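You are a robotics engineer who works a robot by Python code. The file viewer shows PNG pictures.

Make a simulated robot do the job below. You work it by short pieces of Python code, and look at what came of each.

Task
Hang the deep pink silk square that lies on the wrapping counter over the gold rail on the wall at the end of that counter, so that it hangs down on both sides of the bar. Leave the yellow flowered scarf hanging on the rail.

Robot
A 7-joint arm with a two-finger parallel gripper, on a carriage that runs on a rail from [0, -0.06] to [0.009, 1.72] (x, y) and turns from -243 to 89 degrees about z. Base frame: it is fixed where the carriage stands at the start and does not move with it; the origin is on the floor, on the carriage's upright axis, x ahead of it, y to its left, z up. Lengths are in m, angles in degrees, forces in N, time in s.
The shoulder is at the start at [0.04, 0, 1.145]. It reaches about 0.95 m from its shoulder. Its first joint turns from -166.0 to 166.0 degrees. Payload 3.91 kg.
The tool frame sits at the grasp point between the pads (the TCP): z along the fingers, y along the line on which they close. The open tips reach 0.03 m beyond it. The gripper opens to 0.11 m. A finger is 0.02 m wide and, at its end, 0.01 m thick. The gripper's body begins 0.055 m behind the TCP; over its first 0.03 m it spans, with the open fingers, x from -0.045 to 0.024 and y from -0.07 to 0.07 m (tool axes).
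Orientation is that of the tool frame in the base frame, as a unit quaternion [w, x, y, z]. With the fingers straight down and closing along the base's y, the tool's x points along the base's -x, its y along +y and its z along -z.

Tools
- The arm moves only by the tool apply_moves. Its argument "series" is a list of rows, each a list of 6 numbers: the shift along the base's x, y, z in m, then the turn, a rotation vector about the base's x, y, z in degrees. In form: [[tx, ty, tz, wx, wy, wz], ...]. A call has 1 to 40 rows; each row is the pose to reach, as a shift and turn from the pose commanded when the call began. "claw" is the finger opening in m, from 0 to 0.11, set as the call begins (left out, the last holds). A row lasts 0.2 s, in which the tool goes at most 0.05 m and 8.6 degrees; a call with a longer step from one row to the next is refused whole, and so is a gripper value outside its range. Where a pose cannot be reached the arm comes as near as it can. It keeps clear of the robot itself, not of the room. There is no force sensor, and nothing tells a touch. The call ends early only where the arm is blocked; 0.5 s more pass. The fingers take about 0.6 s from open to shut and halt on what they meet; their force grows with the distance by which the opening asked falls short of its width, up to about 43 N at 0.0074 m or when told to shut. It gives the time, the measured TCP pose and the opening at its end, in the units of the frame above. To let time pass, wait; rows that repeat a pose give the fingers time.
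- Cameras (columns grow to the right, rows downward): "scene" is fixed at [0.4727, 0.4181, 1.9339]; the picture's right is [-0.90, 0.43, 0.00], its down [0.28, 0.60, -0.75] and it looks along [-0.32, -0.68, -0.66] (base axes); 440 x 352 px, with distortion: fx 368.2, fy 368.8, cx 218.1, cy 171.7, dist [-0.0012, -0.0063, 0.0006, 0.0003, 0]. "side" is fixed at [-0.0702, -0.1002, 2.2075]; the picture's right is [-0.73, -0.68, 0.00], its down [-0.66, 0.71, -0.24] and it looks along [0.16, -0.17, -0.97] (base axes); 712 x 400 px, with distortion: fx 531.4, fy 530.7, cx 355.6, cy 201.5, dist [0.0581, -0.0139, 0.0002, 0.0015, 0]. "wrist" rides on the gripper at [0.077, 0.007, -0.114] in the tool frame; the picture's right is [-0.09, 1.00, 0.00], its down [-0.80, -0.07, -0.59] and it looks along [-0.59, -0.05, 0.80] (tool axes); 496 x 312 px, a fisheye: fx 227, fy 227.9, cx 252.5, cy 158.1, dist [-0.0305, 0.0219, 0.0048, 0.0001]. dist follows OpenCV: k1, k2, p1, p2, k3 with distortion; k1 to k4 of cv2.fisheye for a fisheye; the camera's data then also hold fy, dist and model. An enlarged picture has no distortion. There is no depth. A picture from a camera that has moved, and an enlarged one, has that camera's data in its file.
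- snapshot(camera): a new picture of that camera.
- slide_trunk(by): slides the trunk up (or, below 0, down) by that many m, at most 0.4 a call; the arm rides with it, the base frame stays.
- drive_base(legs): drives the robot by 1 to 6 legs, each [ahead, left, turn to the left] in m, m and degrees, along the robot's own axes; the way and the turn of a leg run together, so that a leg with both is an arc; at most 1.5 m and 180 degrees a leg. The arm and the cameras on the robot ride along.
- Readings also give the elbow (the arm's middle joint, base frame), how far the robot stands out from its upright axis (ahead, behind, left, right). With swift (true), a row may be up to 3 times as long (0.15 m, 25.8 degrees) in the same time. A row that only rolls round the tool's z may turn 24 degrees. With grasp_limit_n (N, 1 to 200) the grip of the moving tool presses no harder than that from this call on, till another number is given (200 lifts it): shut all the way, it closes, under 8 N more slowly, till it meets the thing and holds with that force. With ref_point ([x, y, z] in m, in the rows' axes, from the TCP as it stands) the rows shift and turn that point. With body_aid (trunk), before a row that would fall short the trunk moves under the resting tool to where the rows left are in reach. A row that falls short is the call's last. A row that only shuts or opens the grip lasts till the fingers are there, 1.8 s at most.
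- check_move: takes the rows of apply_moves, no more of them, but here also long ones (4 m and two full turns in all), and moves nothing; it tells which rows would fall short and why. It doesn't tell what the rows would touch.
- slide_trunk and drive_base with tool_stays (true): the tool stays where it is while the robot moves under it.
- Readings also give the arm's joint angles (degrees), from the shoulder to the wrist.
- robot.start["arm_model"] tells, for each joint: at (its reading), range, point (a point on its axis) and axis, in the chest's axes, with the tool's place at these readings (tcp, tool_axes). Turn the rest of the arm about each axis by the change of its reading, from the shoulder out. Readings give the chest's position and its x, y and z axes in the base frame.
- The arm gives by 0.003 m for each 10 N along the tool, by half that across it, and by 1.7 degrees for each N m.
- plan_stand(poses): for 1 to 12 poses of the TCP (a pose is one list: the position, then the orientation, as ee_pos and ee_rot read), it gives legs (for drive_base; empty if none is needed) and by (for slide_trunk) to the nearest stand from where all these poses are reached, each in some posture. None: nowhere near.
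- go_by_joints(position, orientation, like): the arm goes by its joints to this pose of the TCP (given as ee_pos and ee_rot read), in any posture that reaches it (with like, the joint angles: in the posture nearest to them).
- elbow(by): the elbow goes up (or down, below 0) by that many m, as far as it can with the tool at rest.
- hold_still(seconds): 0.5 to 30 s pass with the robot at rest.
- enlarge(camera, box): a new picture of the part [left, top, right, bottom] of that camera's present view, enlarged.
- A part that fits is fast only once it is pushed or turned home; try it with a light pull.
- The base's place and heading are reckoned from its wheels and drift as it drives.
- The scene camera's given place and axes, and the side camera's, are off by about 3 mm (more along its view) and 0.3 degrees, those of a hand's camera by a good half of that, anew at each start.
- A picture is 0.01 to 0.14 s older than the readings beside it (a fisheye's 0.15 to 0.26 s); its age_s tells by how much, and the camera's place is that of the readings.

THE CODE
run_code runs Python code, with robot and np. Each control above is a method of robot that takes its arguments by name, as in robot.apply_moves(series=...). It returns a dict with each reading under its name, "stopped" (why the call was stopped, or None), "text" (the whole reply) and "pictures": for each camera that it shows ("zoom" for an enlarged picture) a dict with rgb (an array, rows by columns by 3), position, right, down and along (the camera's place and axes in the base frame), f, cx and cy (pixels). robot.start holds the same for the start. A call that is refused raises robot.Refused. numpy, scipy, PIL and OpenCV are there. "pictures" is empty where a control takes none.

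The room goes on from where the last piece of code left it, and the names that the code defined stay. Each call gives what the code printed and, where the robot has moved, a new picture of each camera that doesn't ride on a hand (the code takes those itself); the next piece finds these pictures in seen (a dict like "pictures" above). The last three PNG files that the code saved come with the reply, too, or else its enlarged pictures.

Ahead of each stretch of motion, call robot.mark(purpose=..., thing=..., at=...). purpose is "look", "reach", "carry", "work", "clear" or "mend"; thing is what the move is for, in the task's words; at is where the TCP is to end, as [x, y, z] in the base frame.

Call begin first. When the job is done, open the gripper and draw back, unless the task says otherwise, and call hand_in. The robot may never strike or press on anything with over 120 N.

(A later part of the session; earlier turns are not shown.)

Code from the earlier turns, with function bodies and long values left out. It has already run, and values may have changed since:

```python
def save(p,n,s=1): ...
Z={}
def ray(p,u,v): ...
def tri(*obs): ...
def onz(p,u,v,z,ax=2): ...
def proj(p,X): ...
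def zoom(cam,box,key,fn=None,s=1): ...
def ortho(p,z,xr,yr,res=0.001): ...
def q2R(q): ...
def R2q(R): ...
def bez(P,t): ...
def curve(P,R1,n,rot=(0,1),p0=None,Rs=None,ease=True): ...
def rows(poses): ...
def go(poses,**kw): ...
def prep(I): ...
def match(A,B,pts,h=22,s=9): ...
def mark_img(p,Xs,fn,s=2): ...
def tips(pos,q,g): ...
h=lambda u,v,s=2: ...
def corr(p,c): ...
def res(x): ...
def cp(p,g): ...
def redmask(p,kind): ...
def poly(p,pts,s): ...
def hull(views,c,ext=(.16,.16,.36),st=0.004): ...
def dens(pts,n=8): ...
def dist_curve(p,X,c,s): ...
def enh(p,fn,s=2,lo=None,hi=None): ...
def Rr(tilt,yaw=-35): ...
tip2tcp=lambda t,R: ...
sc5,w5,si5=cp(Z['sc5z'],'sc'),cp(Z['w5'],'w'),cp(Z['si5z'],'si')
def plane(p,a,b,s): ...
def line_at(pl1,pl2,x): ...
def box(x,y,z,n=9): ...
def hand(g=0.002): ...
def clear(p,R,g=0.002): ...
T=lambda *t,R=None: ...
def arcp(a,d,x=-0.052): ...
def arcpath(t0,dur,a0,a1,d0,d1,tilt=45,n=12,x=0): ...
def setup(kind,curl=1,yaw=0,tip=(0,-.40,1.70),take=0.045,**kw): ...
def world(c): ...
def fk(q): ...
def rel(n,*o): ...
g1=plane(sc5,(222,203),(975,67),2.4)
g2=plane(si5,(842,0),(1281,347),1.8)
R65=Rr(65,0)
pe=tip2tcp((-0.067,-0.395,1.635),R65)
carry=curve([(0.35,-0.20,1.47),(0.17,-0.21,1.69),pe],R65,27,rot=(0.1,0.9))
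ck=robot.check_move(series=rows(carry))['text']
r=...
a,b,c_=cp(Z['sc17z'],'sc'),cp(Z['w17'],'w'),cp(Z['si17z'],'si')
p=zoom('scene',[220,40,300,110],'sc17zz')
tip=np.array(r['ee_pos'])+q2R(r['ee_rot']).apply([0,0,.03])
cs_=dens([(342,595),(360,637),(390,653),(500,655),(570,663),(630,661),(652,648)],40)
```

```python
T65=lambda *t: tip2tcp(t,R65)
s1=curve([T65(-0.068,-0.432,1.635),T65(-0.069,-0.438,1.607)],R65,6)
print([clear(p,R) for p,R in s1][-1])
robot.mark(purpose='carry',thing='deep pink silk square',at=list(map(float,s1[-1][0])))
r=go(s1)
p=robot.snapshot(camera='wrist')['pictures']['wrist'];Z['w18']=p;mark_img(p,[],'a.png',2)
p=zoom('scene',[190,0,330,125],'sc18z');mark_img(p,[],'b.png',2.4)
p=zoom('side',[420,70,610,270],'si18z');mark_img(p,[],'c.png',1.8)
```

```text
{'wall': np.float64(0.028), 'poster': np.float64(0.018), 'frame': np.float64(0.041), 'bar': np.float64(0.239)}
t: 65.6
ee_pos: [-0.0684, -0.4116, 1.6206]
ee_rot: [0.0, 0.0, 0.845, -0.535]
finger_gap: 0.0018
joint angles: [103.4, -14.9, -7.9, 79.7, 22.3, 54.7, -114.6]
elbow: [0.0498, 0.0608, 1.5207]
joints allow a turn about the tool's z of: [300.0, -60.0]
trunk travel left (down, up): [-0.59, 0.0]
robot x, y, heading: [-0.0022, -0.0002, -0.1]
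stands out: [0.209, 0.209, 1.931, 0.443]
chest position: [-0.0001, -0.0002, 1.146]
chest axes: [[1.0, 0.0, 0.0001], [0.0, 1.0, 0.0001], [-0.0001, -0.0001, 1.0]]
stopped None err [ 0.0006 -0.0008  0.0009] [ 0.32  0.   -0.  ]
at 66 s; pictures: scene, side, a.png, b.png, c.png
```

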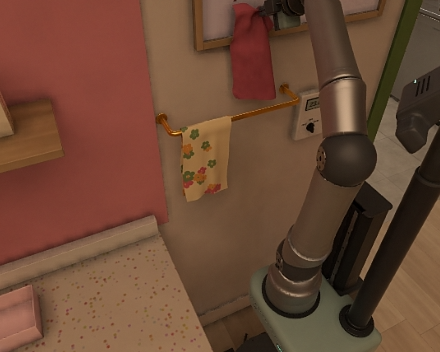

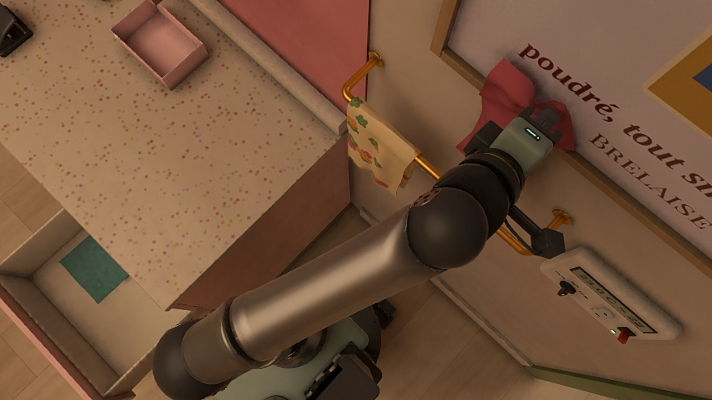

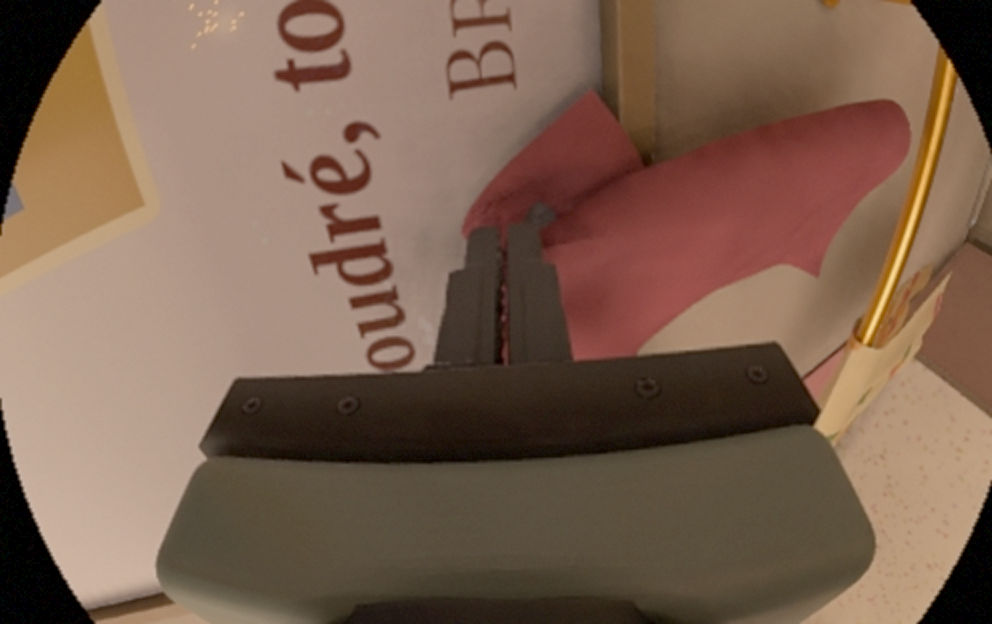

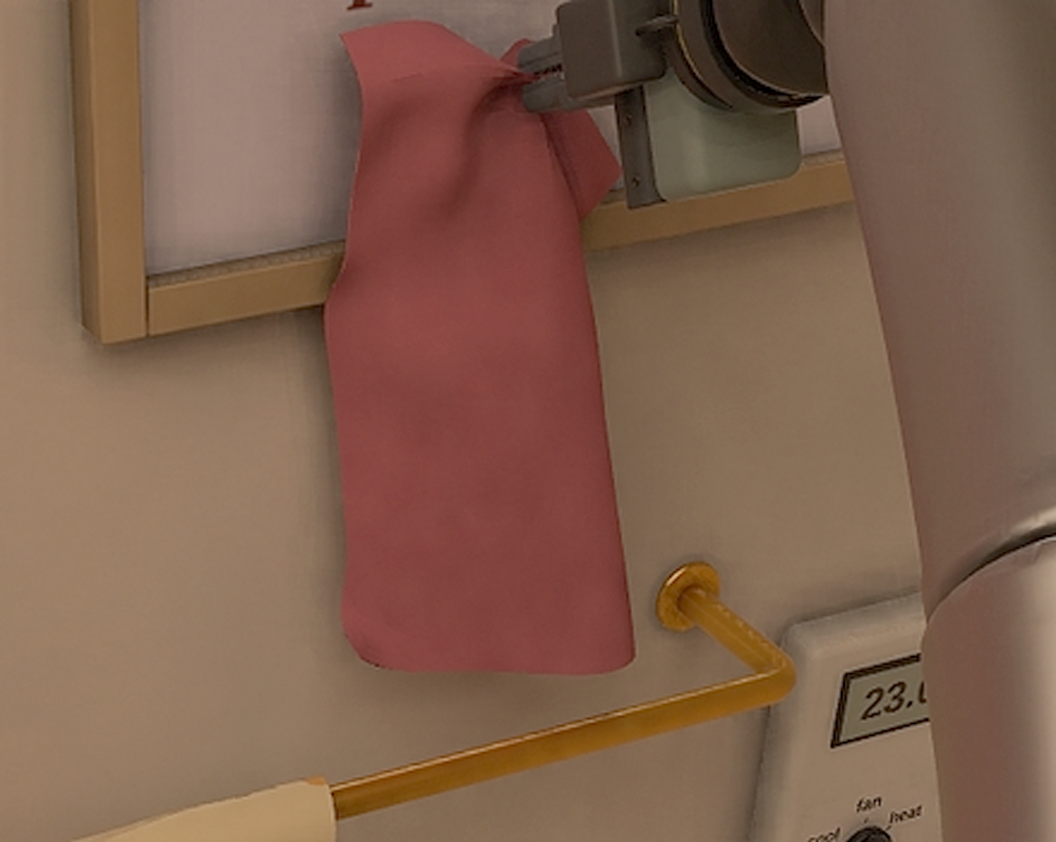

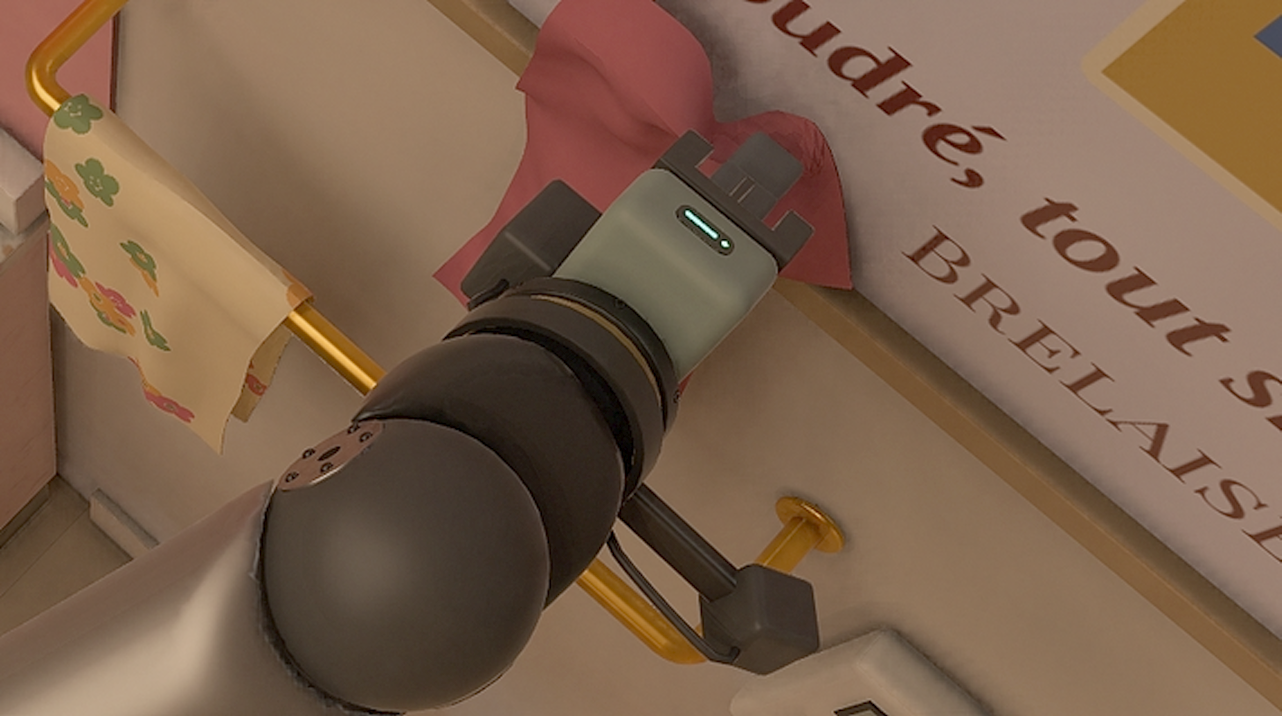

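```python
a,b=cp(Z['sc18z'],'sc'),cp(Z['w18'],'w')
tip=np.array(r['ee_pos'])+q2R(r['ee_rot']).apply([0,0,.03]);print(tip)
cs_=dens([(342,615),(355,655),(385,669),(500,671),(580,674),(620,670),(635,655)],40)
for uv in [(818,275),(835,230),(865,197),(895,172),(908,150),(910,125),(900,105),(880,99)]:
    zs=np.arange(1.30,1.48,0.001);d=[dist_curve(a,onz(b,*h(*uv),z),cs_,2.4)[0] for z in zs];i=np.argmin(d)
    X=onz(b,*h(*uv),zs[i]);print(uv,X,(X-tip).round(3),round(d[i],1))
print('bar by wrist',[onz(b,*h(*uv),1.337) for uv in [(938,100),(925,180),(900,260)]])
```

```text
[-0.0684     -0.43871772  1.60776921]
(818, 275) [ 0.0105 -0.427   1.376 ] [ 0.079  0.012 -0.232] 1.1
(835, 230) [-0.0208 -0.4296  1.361 ] [ 0.048  0.009 -0.247] 1.2
(865, 197) [-0.053  -0.4133  1.361 ] [ 0.015  0.025 -0.247] 1.3
(895, 172) [-0.0776 -0.396   1.363 ] [-0.009  0.043 -0.245] 0.8
(908, 150) [-0.0938 -0.3911  1.362 ] [-0.025  0.048 -0.246] 0.4
(910, 125) [-0.1091 -0.393   1.363 ] [-0.041  0.046 -0.245] 0.0
(900, 105) [-0.1183 -0.4041  1.356 ] [-0.05   0.035 -0.252] 0.3
(880, 99) [-0.1167 -0.4248  1.338 ] [-0.048  0.014 -0.27 ] 0.8
bar by wrist [array([-0.1278, -0.3847,  1.337 ]), array([-0.0755, -0.3809,  1.337 ]), array([-0.0155, -0.3809,  1.337 ])]
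at 66 s; pictures: none, as the robot has not moved
```

```python
wp_=[(-.069,-.441,1.600),(-.069,-.443,1.587),(-.069,-.441,1.572),(-.069,-.436,1.553),(-.069,-.433,1.53),(-.069,-.431,1.505),(-.069,-.430,1.48),(-.069,-.429,1.455),(-.069,-.427,1.433),(-.069,-.423,1.416),(-.069,-.418,1.405)]
s2=[(T65(*t),R65) for t in wp_]
print([(float(clear(p,R)['frame']),float(clear(p,R)['bar'])) for p,R in s2])
robot.mark(purpose='carry',thing='deep pink silk square',at=list(map(float,s2[-1][0])))
r=go(s2)
p=robot.snapshot(camera='wrist')['pictures']['wrist'];Z['w19']=p;mark_img(p,[],'a.png',2)
p=zoom('scene',[195,50,330,170],'sc19z');mark_img(p,[],'b.png',2.4)
p=zoom('side',[400,100,590,280],'si19z');mark_img(p,[],'c.png',1.8)
```

```text
[(0.034, 0.231), (0.021, 0.218), (0.014, 0.204), (0.01, 0.187), (0.012, 0.166), (0.019, 0.143), (0.04, 0.121), (0.058, 0.1), (0.071, 0.081), (0.077, 0.064), (0.084, 0.053)]
t: 68.7
ee_pos: [-0.0675, -0.3924, 1.4178]
ee_rot: [0.0, 0.0, 0.844, -0.537]
finger_gap: 0.0017
joint angles: [94.7, -26.8, -14.4, 121.6, 31.4, 25.5, -132.5]
elbow: [0.0417, 0.1377, 1.5005]
joints allow a turn about the tool's z of: [330.0, -30.0]
trunk travel left (down, up): [-0.59, 0.0]
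robot x, y, heading: [-0.0022, -0.0002, -0.1]
stands out: [0.209, 0.209, 1.931, 0.423]
chest position: [-0.0001, -0.0001, 1.1463]
chest axes: [[1.0, 0.0, 0.0001], [0.0, 1.0, 0.0], [-0.0001, 0.0, 1.0]]
stopped None err [ 0.0015 -0.0016  0.0001] [0.07 0.   0.  ]
at 71 s; pictures: scene, side, a.png, b.png, c.png
```

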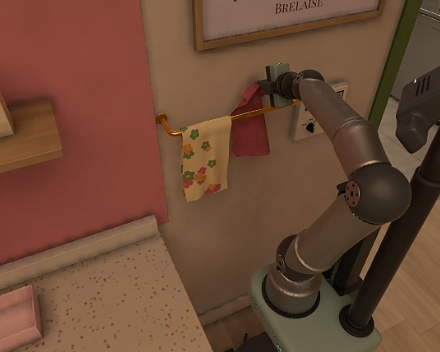

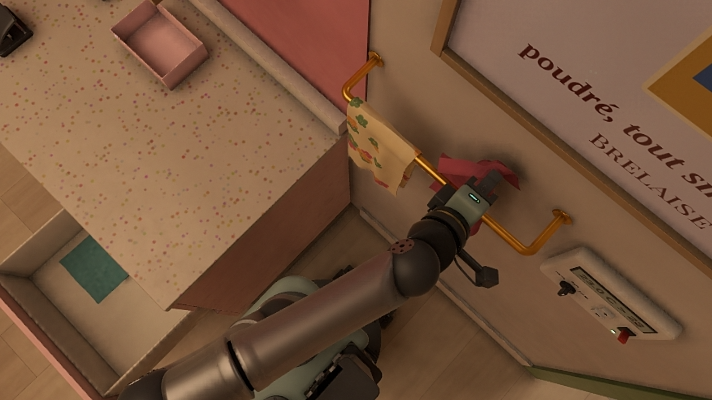

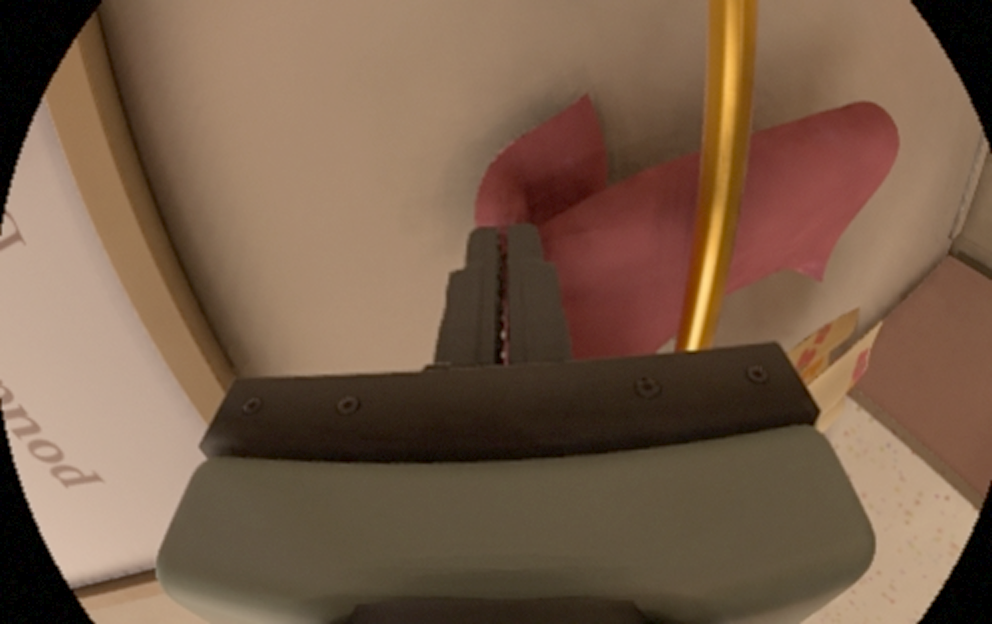

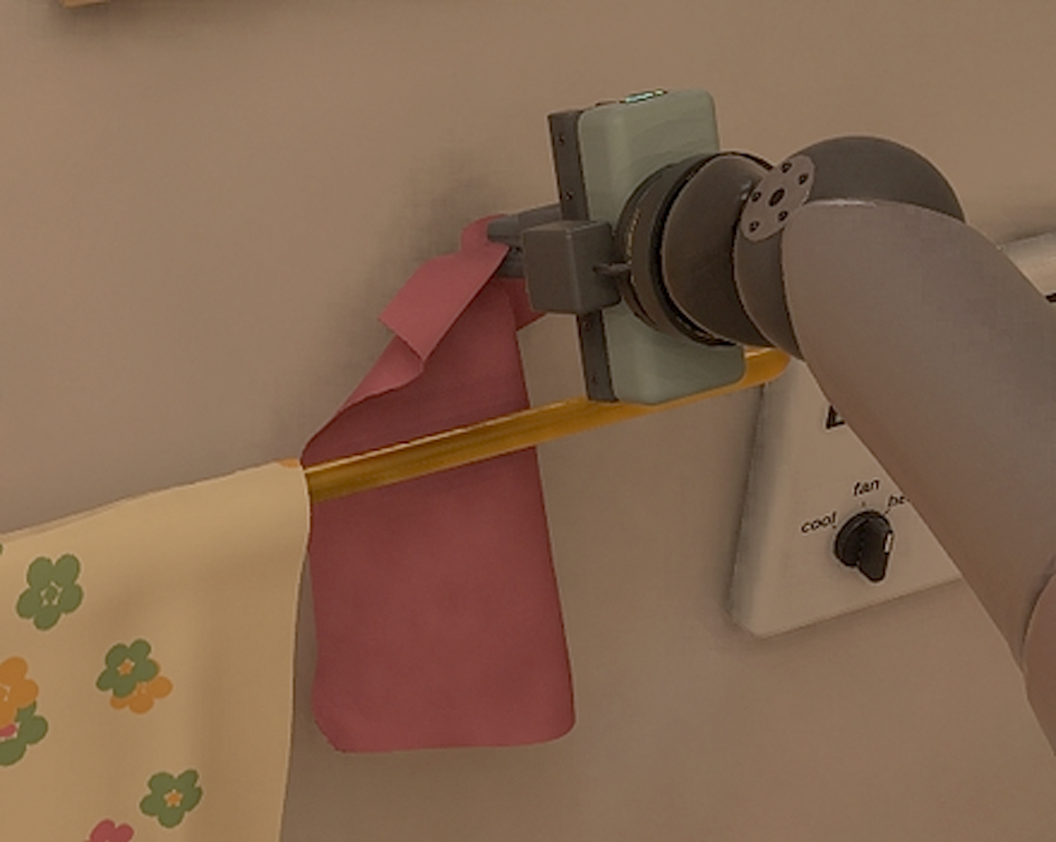

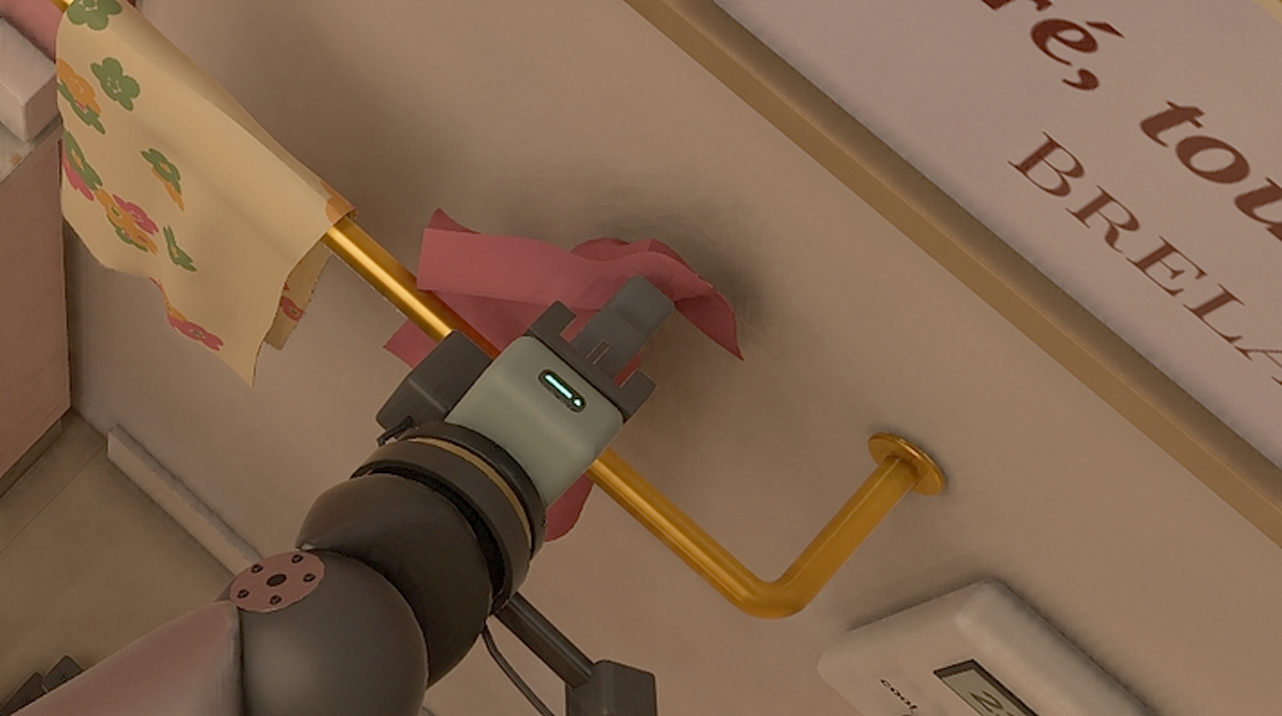

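```python
spec=[(-20,.064,65),(-8,.060,65),(6,.058,65),(20,.058,65),(33,.060,65),(45,.063,64),(56,.066,63),(66,.069,62),(74,.072,61),(80,.074,60)]
s3=[(tip2tcp(arcp(a_,d,-0.069),Rr(t,0)),Rr(t,0)) for a_,d,t in spec]
print([float(clear(p,R)['bar']) for p,R in s3]);print(robot.check_move(series=rows(s3))['text'])
robot.mark(purpose='carry',thing='deep pink silk square',at=list(map(float,s3[-1][0])))
r=go(s3)
p=robot.snapshot(camera='wrist')['pictures']['wrist'];Z['w20']=p;mark_img(p,[],'a.png',2)
p=zoom('scene',[200,60,330,170],'sc20z');mark_img(p,[],'b.png',2.4)
p=zoom('side',[380,120,570,290],'si20z');mark_img(p,[],'c.png',1.8)
```

```text
[0.043, 0.039, 0.039, 0.041, 0.046, 0.052, 0.057, 0.061, 0.062, 0.063]
every row is in reach
t: 73.2
ee_pos: [-0.0675, -0.2825, 1.3653]
ee_rot: [0.001, 0.002, 0.865, -0.501]
finger_gap: 0.0017
joint angles: [101.7, -42.3, -15.2, 134.5, 26.0, 34.1, -132.7]
elbow: [0.0758, 0.2271, 1.4523]
joints allow a turn about the tool's z of: [340.0, -30.0]
trunk travel left (down, up): [-0.59, 0.0]
robot x, y, heading: [-0.0022, -0.0002, -0.1]
stands out: [0.209, 0.209, 1.931, 0.315]
chest position: [0.0, -0.0, 1.1461]
chest axes: [[1.0, 0.0, 0.0], [0.0, 1.0, -0.0001], [0.0, 0.0001, 1.0]]
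stopped None err [0.0015 0.0006 0.0005] [-0.16 -0.21 -0.14]
at 76 s; pictures: scene, side, a.png, b.png, c.png
```

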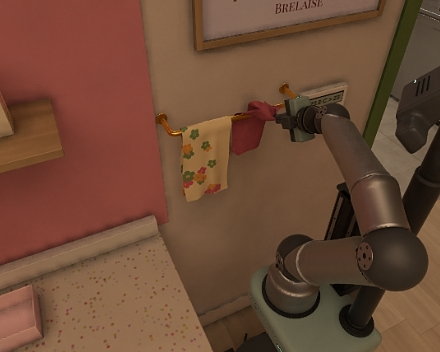

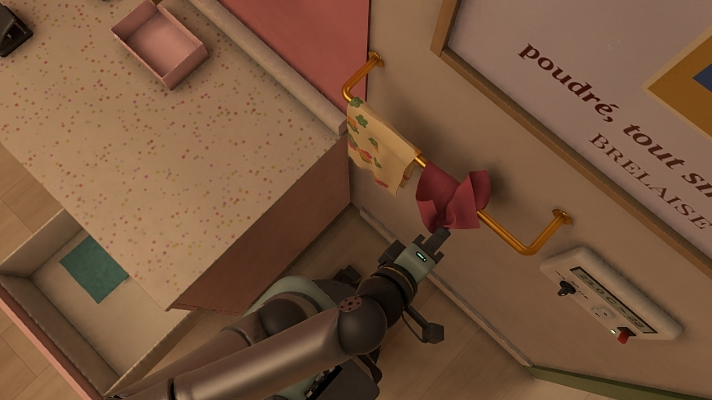

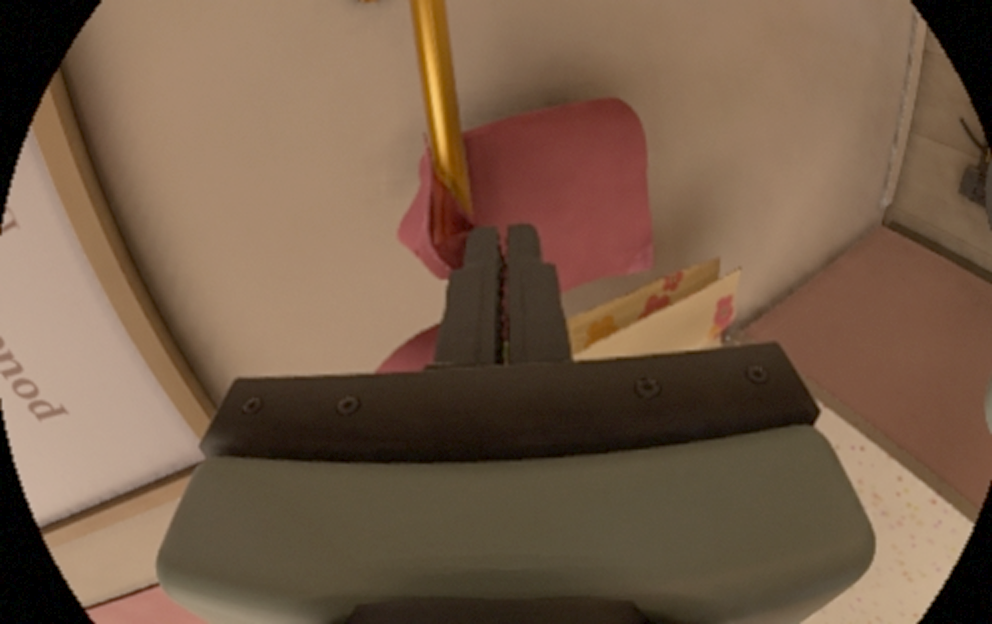

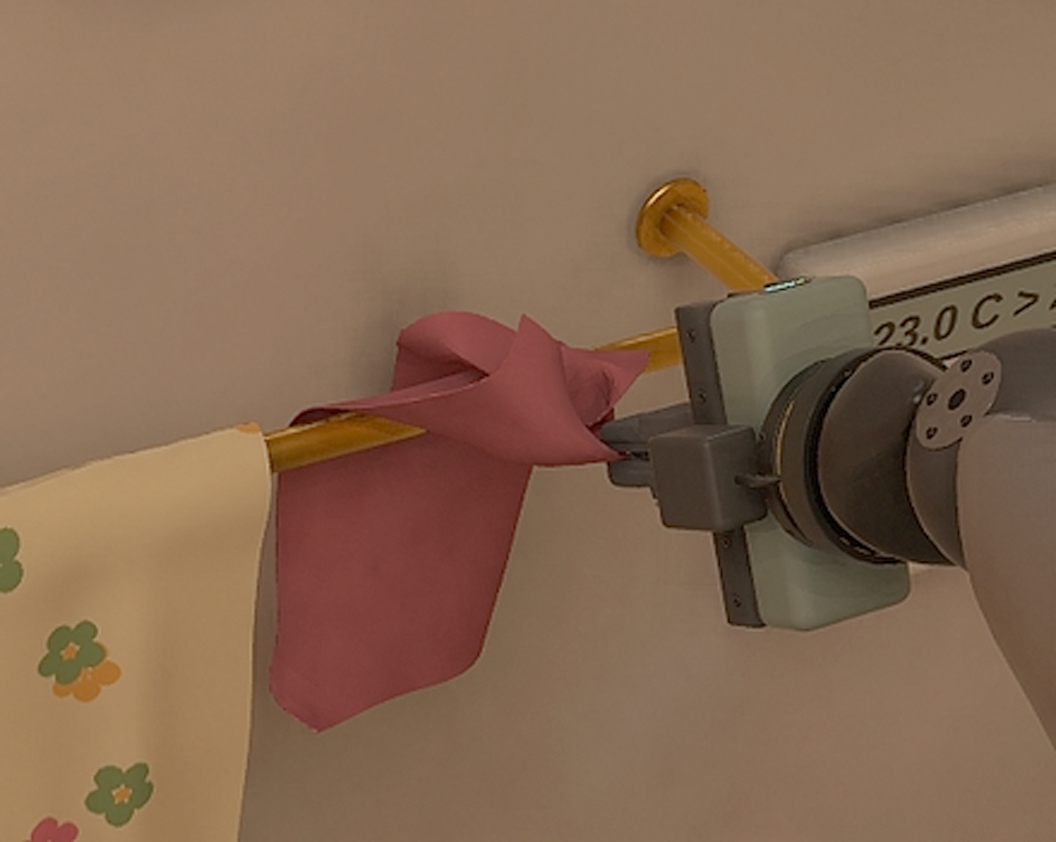

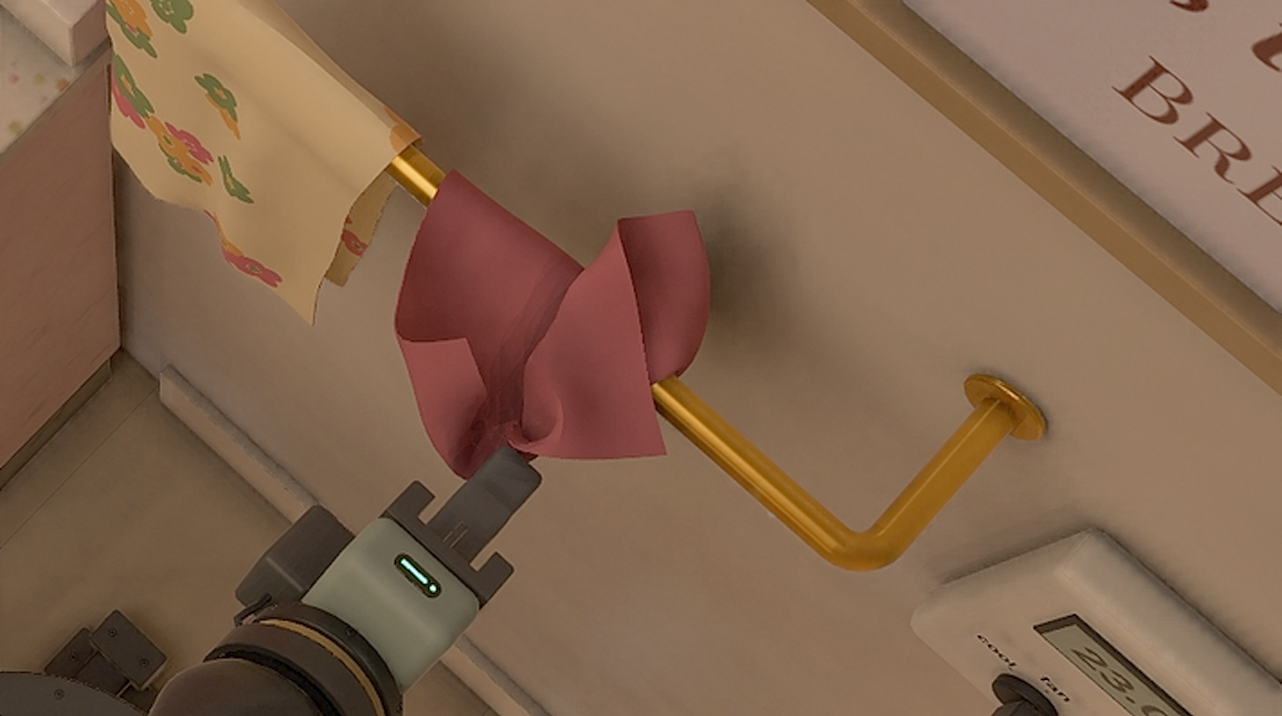

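```python
a,b,c_=cp(Z['sc20z'],'sc'),cp(Z['w20'],'w'),cp(Z['si20z'],'si')
print('B',tri((a,*h(318,731,2.4)),(b,*h(653,268))))
print('right bottom',tri((a,*h(478,660,2.4)),(b,*h(630,105))))
print('A',tri((a,*h(523,315,2.4)),(c_,*h(466,338,1.8))))
print('C',tri((a,*h(648,352,2.4)),(c_,*h(665,455,1.8))))
print('kink',tri((a,*h(398,340,2.4)),(c_,*h(619,219,1.8))),tri((b,*h(398,235)),(c_,*h(619,219,1.8))))
print('kink2',tri((a,*h(398,340,2.4)),(c_,*h(692,211,1.8))))
print('edge at bar',onz(c_,*h(445,185,1.8),1.345),onz(c_,*h(668,382,1.8),1.345))
p=zoom('scene',[220,90,300,160],'sc20zz');enh(p,'a.png',2.2)
p=zoom('wrist',[180,30,340,190],'w20z');enh(p,'b.png',2)
p=zoom('side',[405,150,505,240],'si20zz');enh(p,'c.png',1.8)
```

```text
B (array([ 0.0239, -0.3723,  1.2017]), [0.0004, 0.0004])
right bottom (array([-0.0823, -0.4227,  1.1734]), [0.0046, 0.0046])
A (array([-0.0233, -0.322 ,  1.4122]), [0.0005, 0.0005])
C (array([-0.1061, -0.3558,  1.3564]), [0.0004, 0.0004])
kink (array([-0.0312, -0.4197,  1.3465]), [0.0, 0.0]) (array([-0.0347, -0.4149,  1.3634]), [0.0031, 0.0031])
kink2 (array([-0.0499, -0.451 ,  1.3246]), [0.0001, 0.0001])
edge at bar [ 0.0294 -0.3831  1.345 ] [-0.0887 -0.3822  1.345 ]
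at 80 s; pictures: a.png, b.png, c.png
```

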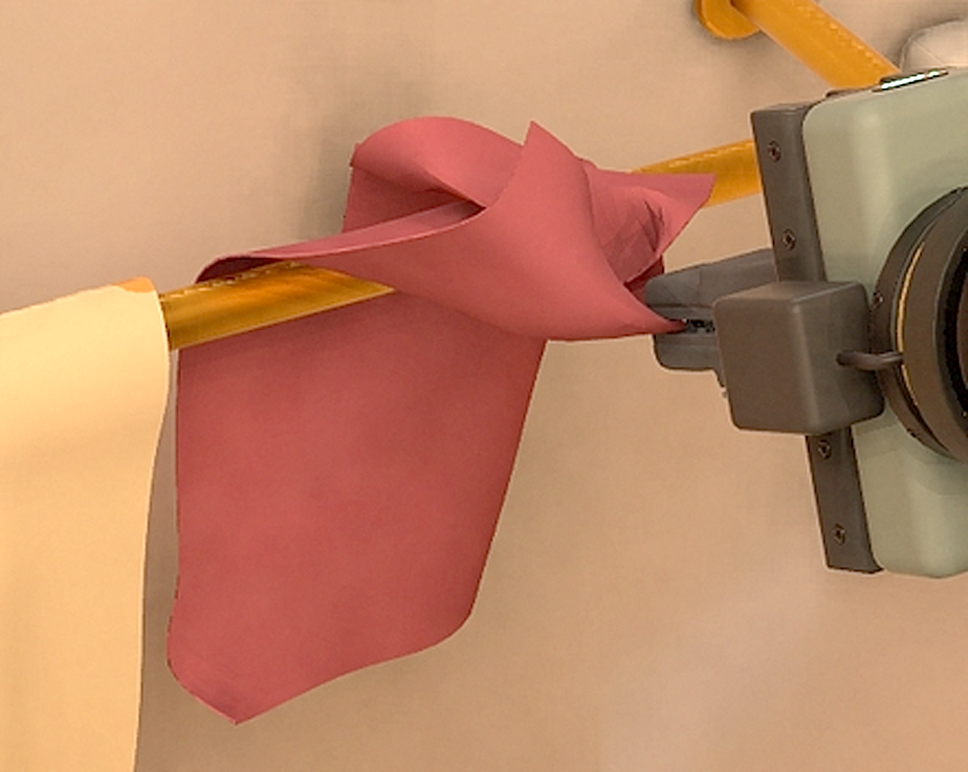

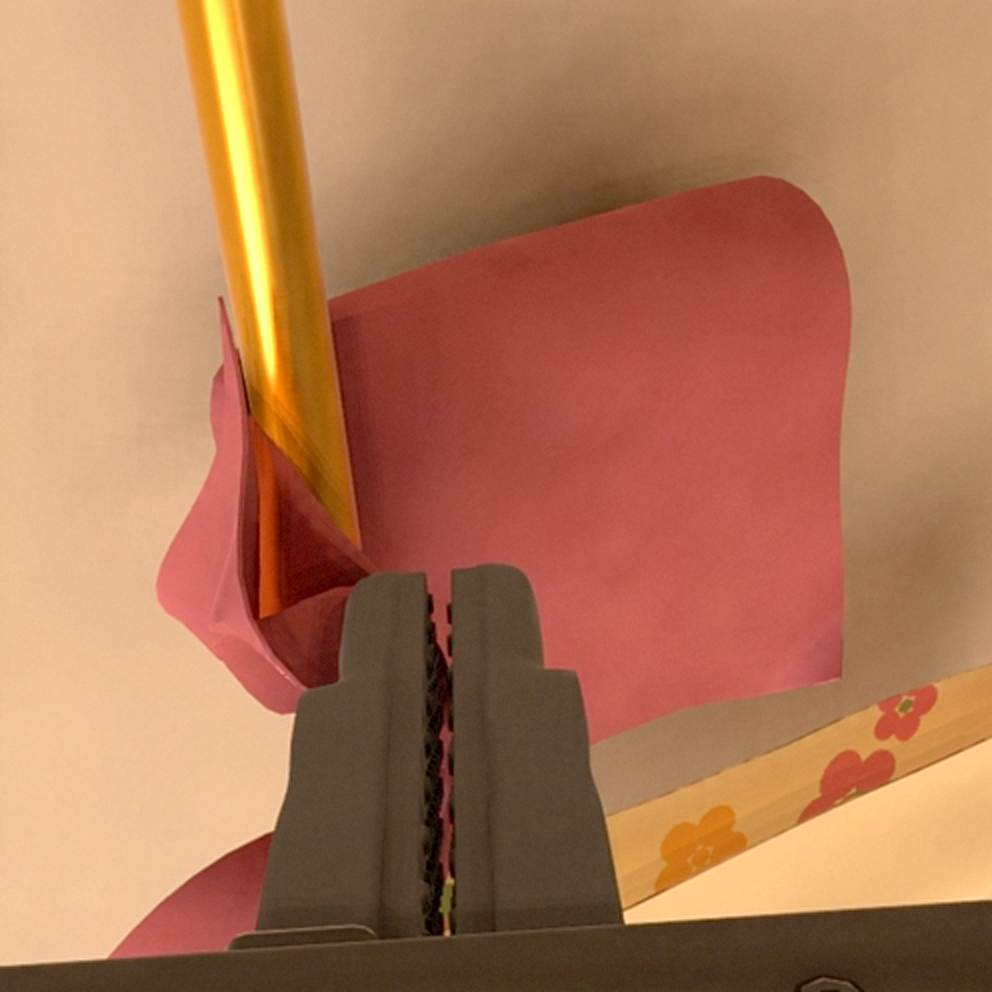

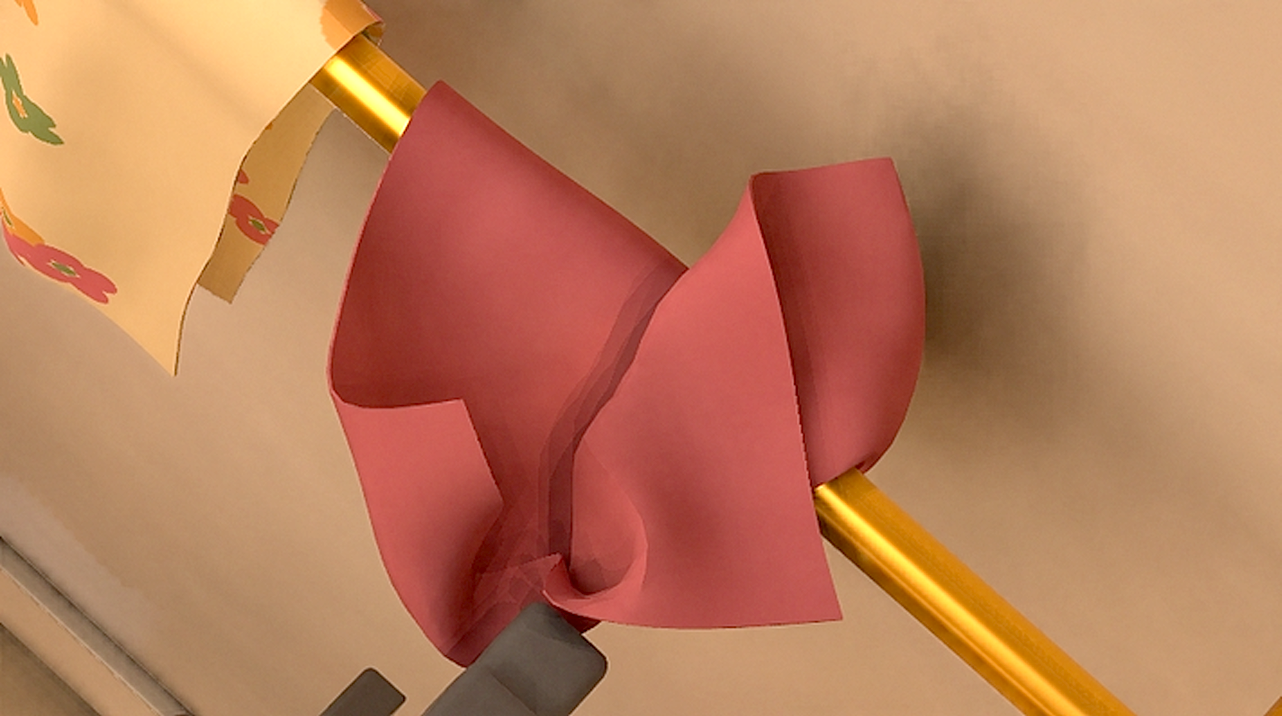

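```python
spec=[(83,.079,59),(88,.086,57),(94,.091,55),(101,.094,53),(109,.095,51),(117,.095,49),(124,.095,47),(129,.095,46),(131,.095,45)]
s4=[(tip2tcp(arcp(a_,d,-0.070),Rr(t,0)),Rr(t,0)) for a_,d,t in spec]
print([float(clear(p,R)['bar']) for p,R in s4]);ck=robot.check_move(series=rows(s4))['text'];print(ck)
if ck.startswith('every'):
    robot.mark(purpose='carry',thing='deep pink silk square',at=list(map(float,s4[-1][0])))
    r=go(s4)
    p=robot.snapshot(camera='wrist')['pictures']['wrist'];Z['w21']=p;mark_img(p,[],'a.png',2)
    p=zoom('scene',[215,85,315,170],'sc21z');enh(p,'b.png',2.4)
    p=zoom('side',[385,145,505,255],'si21z');enh(p,'c.png',1.8)
```

```text
[0.067, 0.073, 0.077, 0.079, 0.079, 0.078, 0.078, 0.078, 0.077]
every row is in reach
t: 81.9
ee_pos: [-0.0688, -0.2891, 1.2958]
ee_rot: [-0.001, 0.002, 0.924, -0.383]
finger_gap: 0.0017
joint angles: [106.1, -35.0, -11.8, 136.2, 20.5, 39.1, -129.5]
elbow: [0.0864, 0.1827, 1.4749]
joints allow a turn about the tool's z of: [330.0, -50.0]
trunk travel left (down, up): [-0.59, 0.0]
robot x, y, heading: [-0.0022, -0.0002, -0.1]
stands out: [0.209, 0.209, 1.931, 0.318]
chest position: [0.0, -0.0, 1.1462]
chest axes: [[1.0, 0.0, 0.0], [0.0, 1.0, -0.0001], [0.0, 0.0001, 1.0]]
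stopped None err [ 0.0012 -0.     -0.0001] [-0.03  0.02 -0.26]
at 83 s; pictures: scene, side, a.png, b.png, c.png
```

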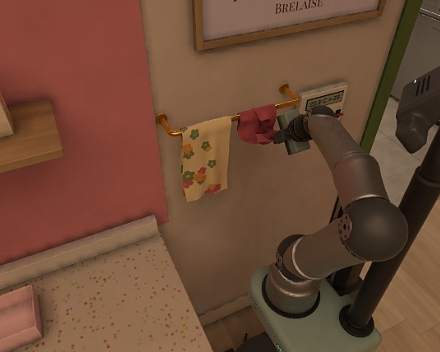

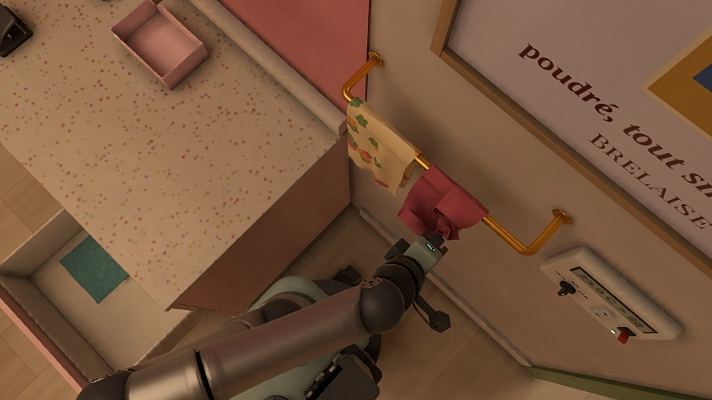

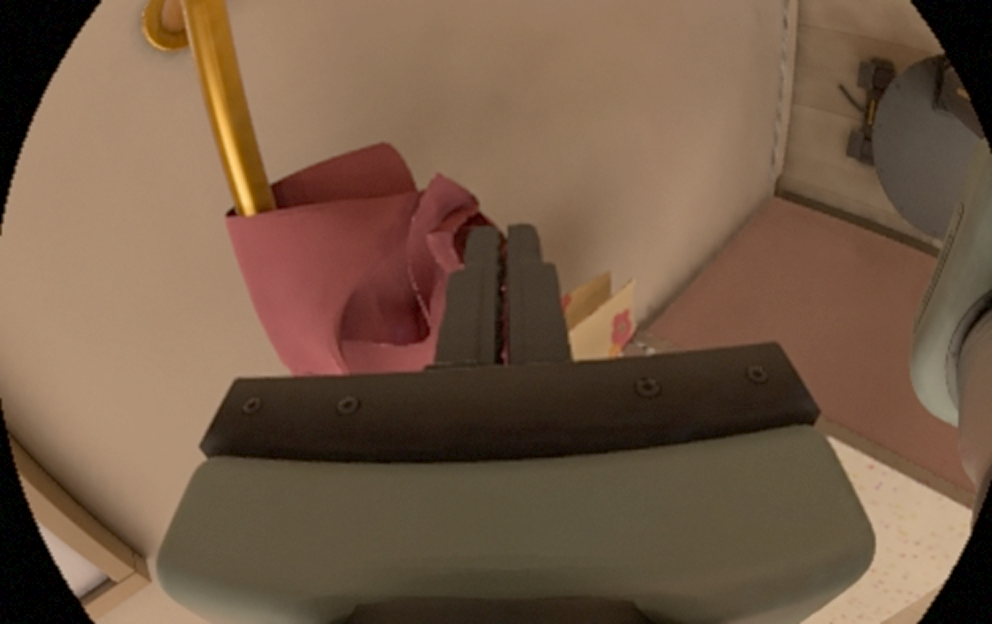

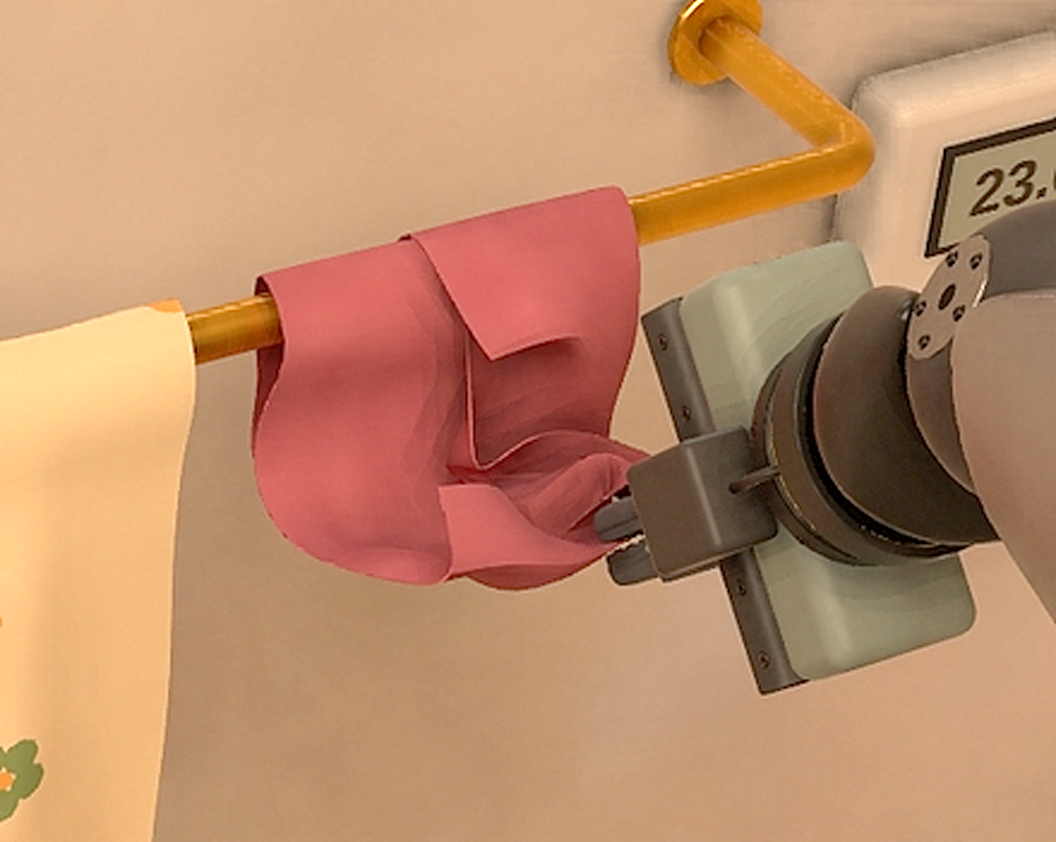

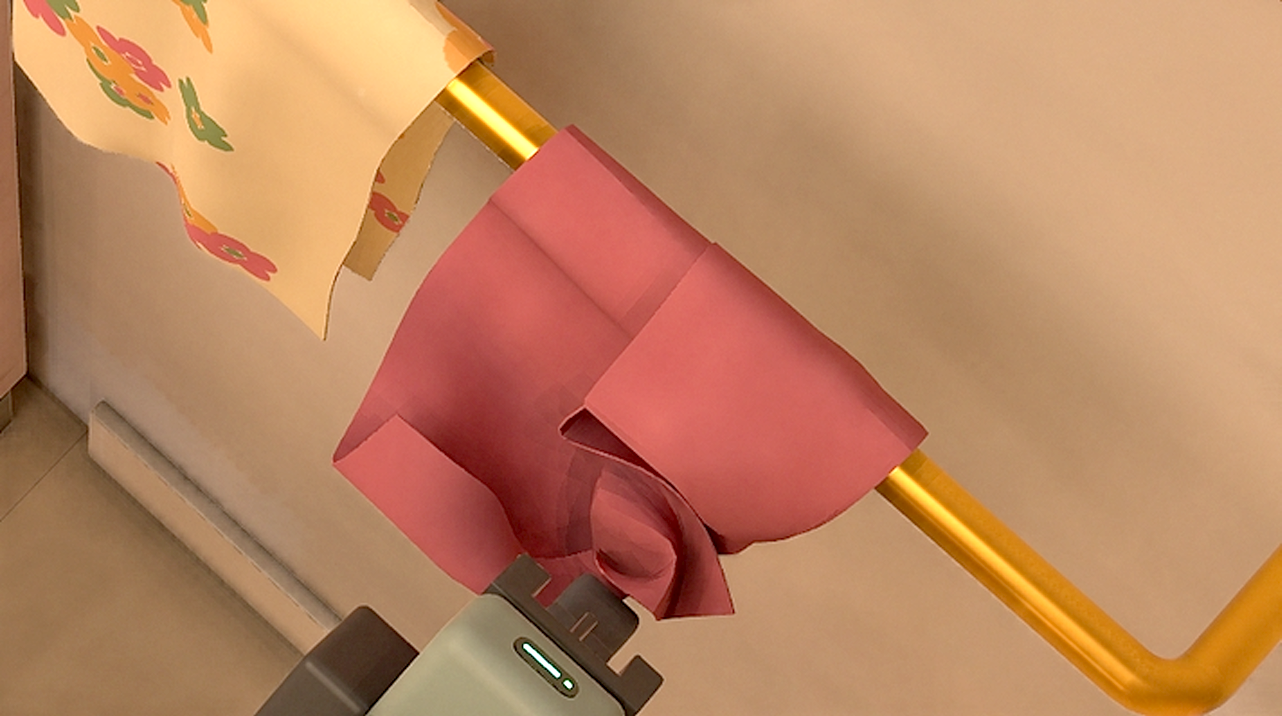

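```python
p=zoom('wrist',[95,45,275,195],'w22z');enh(p,'a.png',2)
p=zoom('scene',[225,95,295,155],'sc22z');enh(p,'b.png',2.4)
b=cp(Z['w21'],'w');a=cp(Z['sc21z'],'sc')
for uv in [(385,143),(400,155),(415,188)]:
    for y in [-0.385,-0.40,-0.42,-0.44]:
        X=onz(b,*h(*uv),y,1);print(uv,X,(proj(a,X)*2.4).round())
print('edges on bar',onz(cp(Z['si21z'],'si'),*h(560,135,1.8),1.345),onz(cp(Z['si21z'],'si'),*h(915,445,1.8),1.345))
for y in [-0.35,-0.37,-0.39,-0.41]: print(y,onz(a,*h(255,450,2.4),y,1),onz(a,*h(420,582,2.4),y,1),onz(a,*h(520,590,2.4),y,1))
```

```text
(385, 143) [-0.1016 -0.385   1.2737] [593. 392.]
(385, 143) [-0.098  -0.4     1.2656] [556. 392.]
(385, 143) [-0.0933 -0.42    1.2547] [509. 392.]
(385, 143) [-0.0885 -0.44    1.2438] [463. 392.]
(400, 155) [-0.0937 -0.385   1.2672] [570. 415.]
(400, 155) [-0.0895 -0.4     1.2585] [532. 416.]
(400, 155) [-0.0838 -0.42    1.2469] [482. 419.]
(400, 155) [-0.0782 -0.44    1.2352] [435. 421.]
(415, 188) [-0.0753 -0.385   1.2624] [519. 442.]
(415, 188) [-0.0695 -0.4     1.2533] [477. 445.]
(415, 188) [-0.0618 -0.42    1.2412] [423. 450.]
(415, 188) [-0.0542 -0.44    1.229 ] [371. 454.]
edges on bar [ 0.0213 -0.3863  1.345 ] [-0.0996 -0.3861  1.345 ]
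-0.35 [ 0.0406 -0.35    1.3165] [-0.0199 -0.35    1.2486] [-0.0573 -0.35    1.2332]
-0.37 [ 0.0294 -0.37    1.3004] [-0.0326 -0.37    1.2307] [-0.071 -0.37   1.215]
-0.39 [ 0.0183 -0.39    1.2844] [-0.0454 -0.39    1.2129] [-0.0847 -0.39    1.1968]
-0.41 [ 0.0071 -0.41    1.2683] [-0.0581 -0.41    1.1951] [-0.0985 -0.41    1.1785]
at 83 s; pictures: a.png, b.png
```

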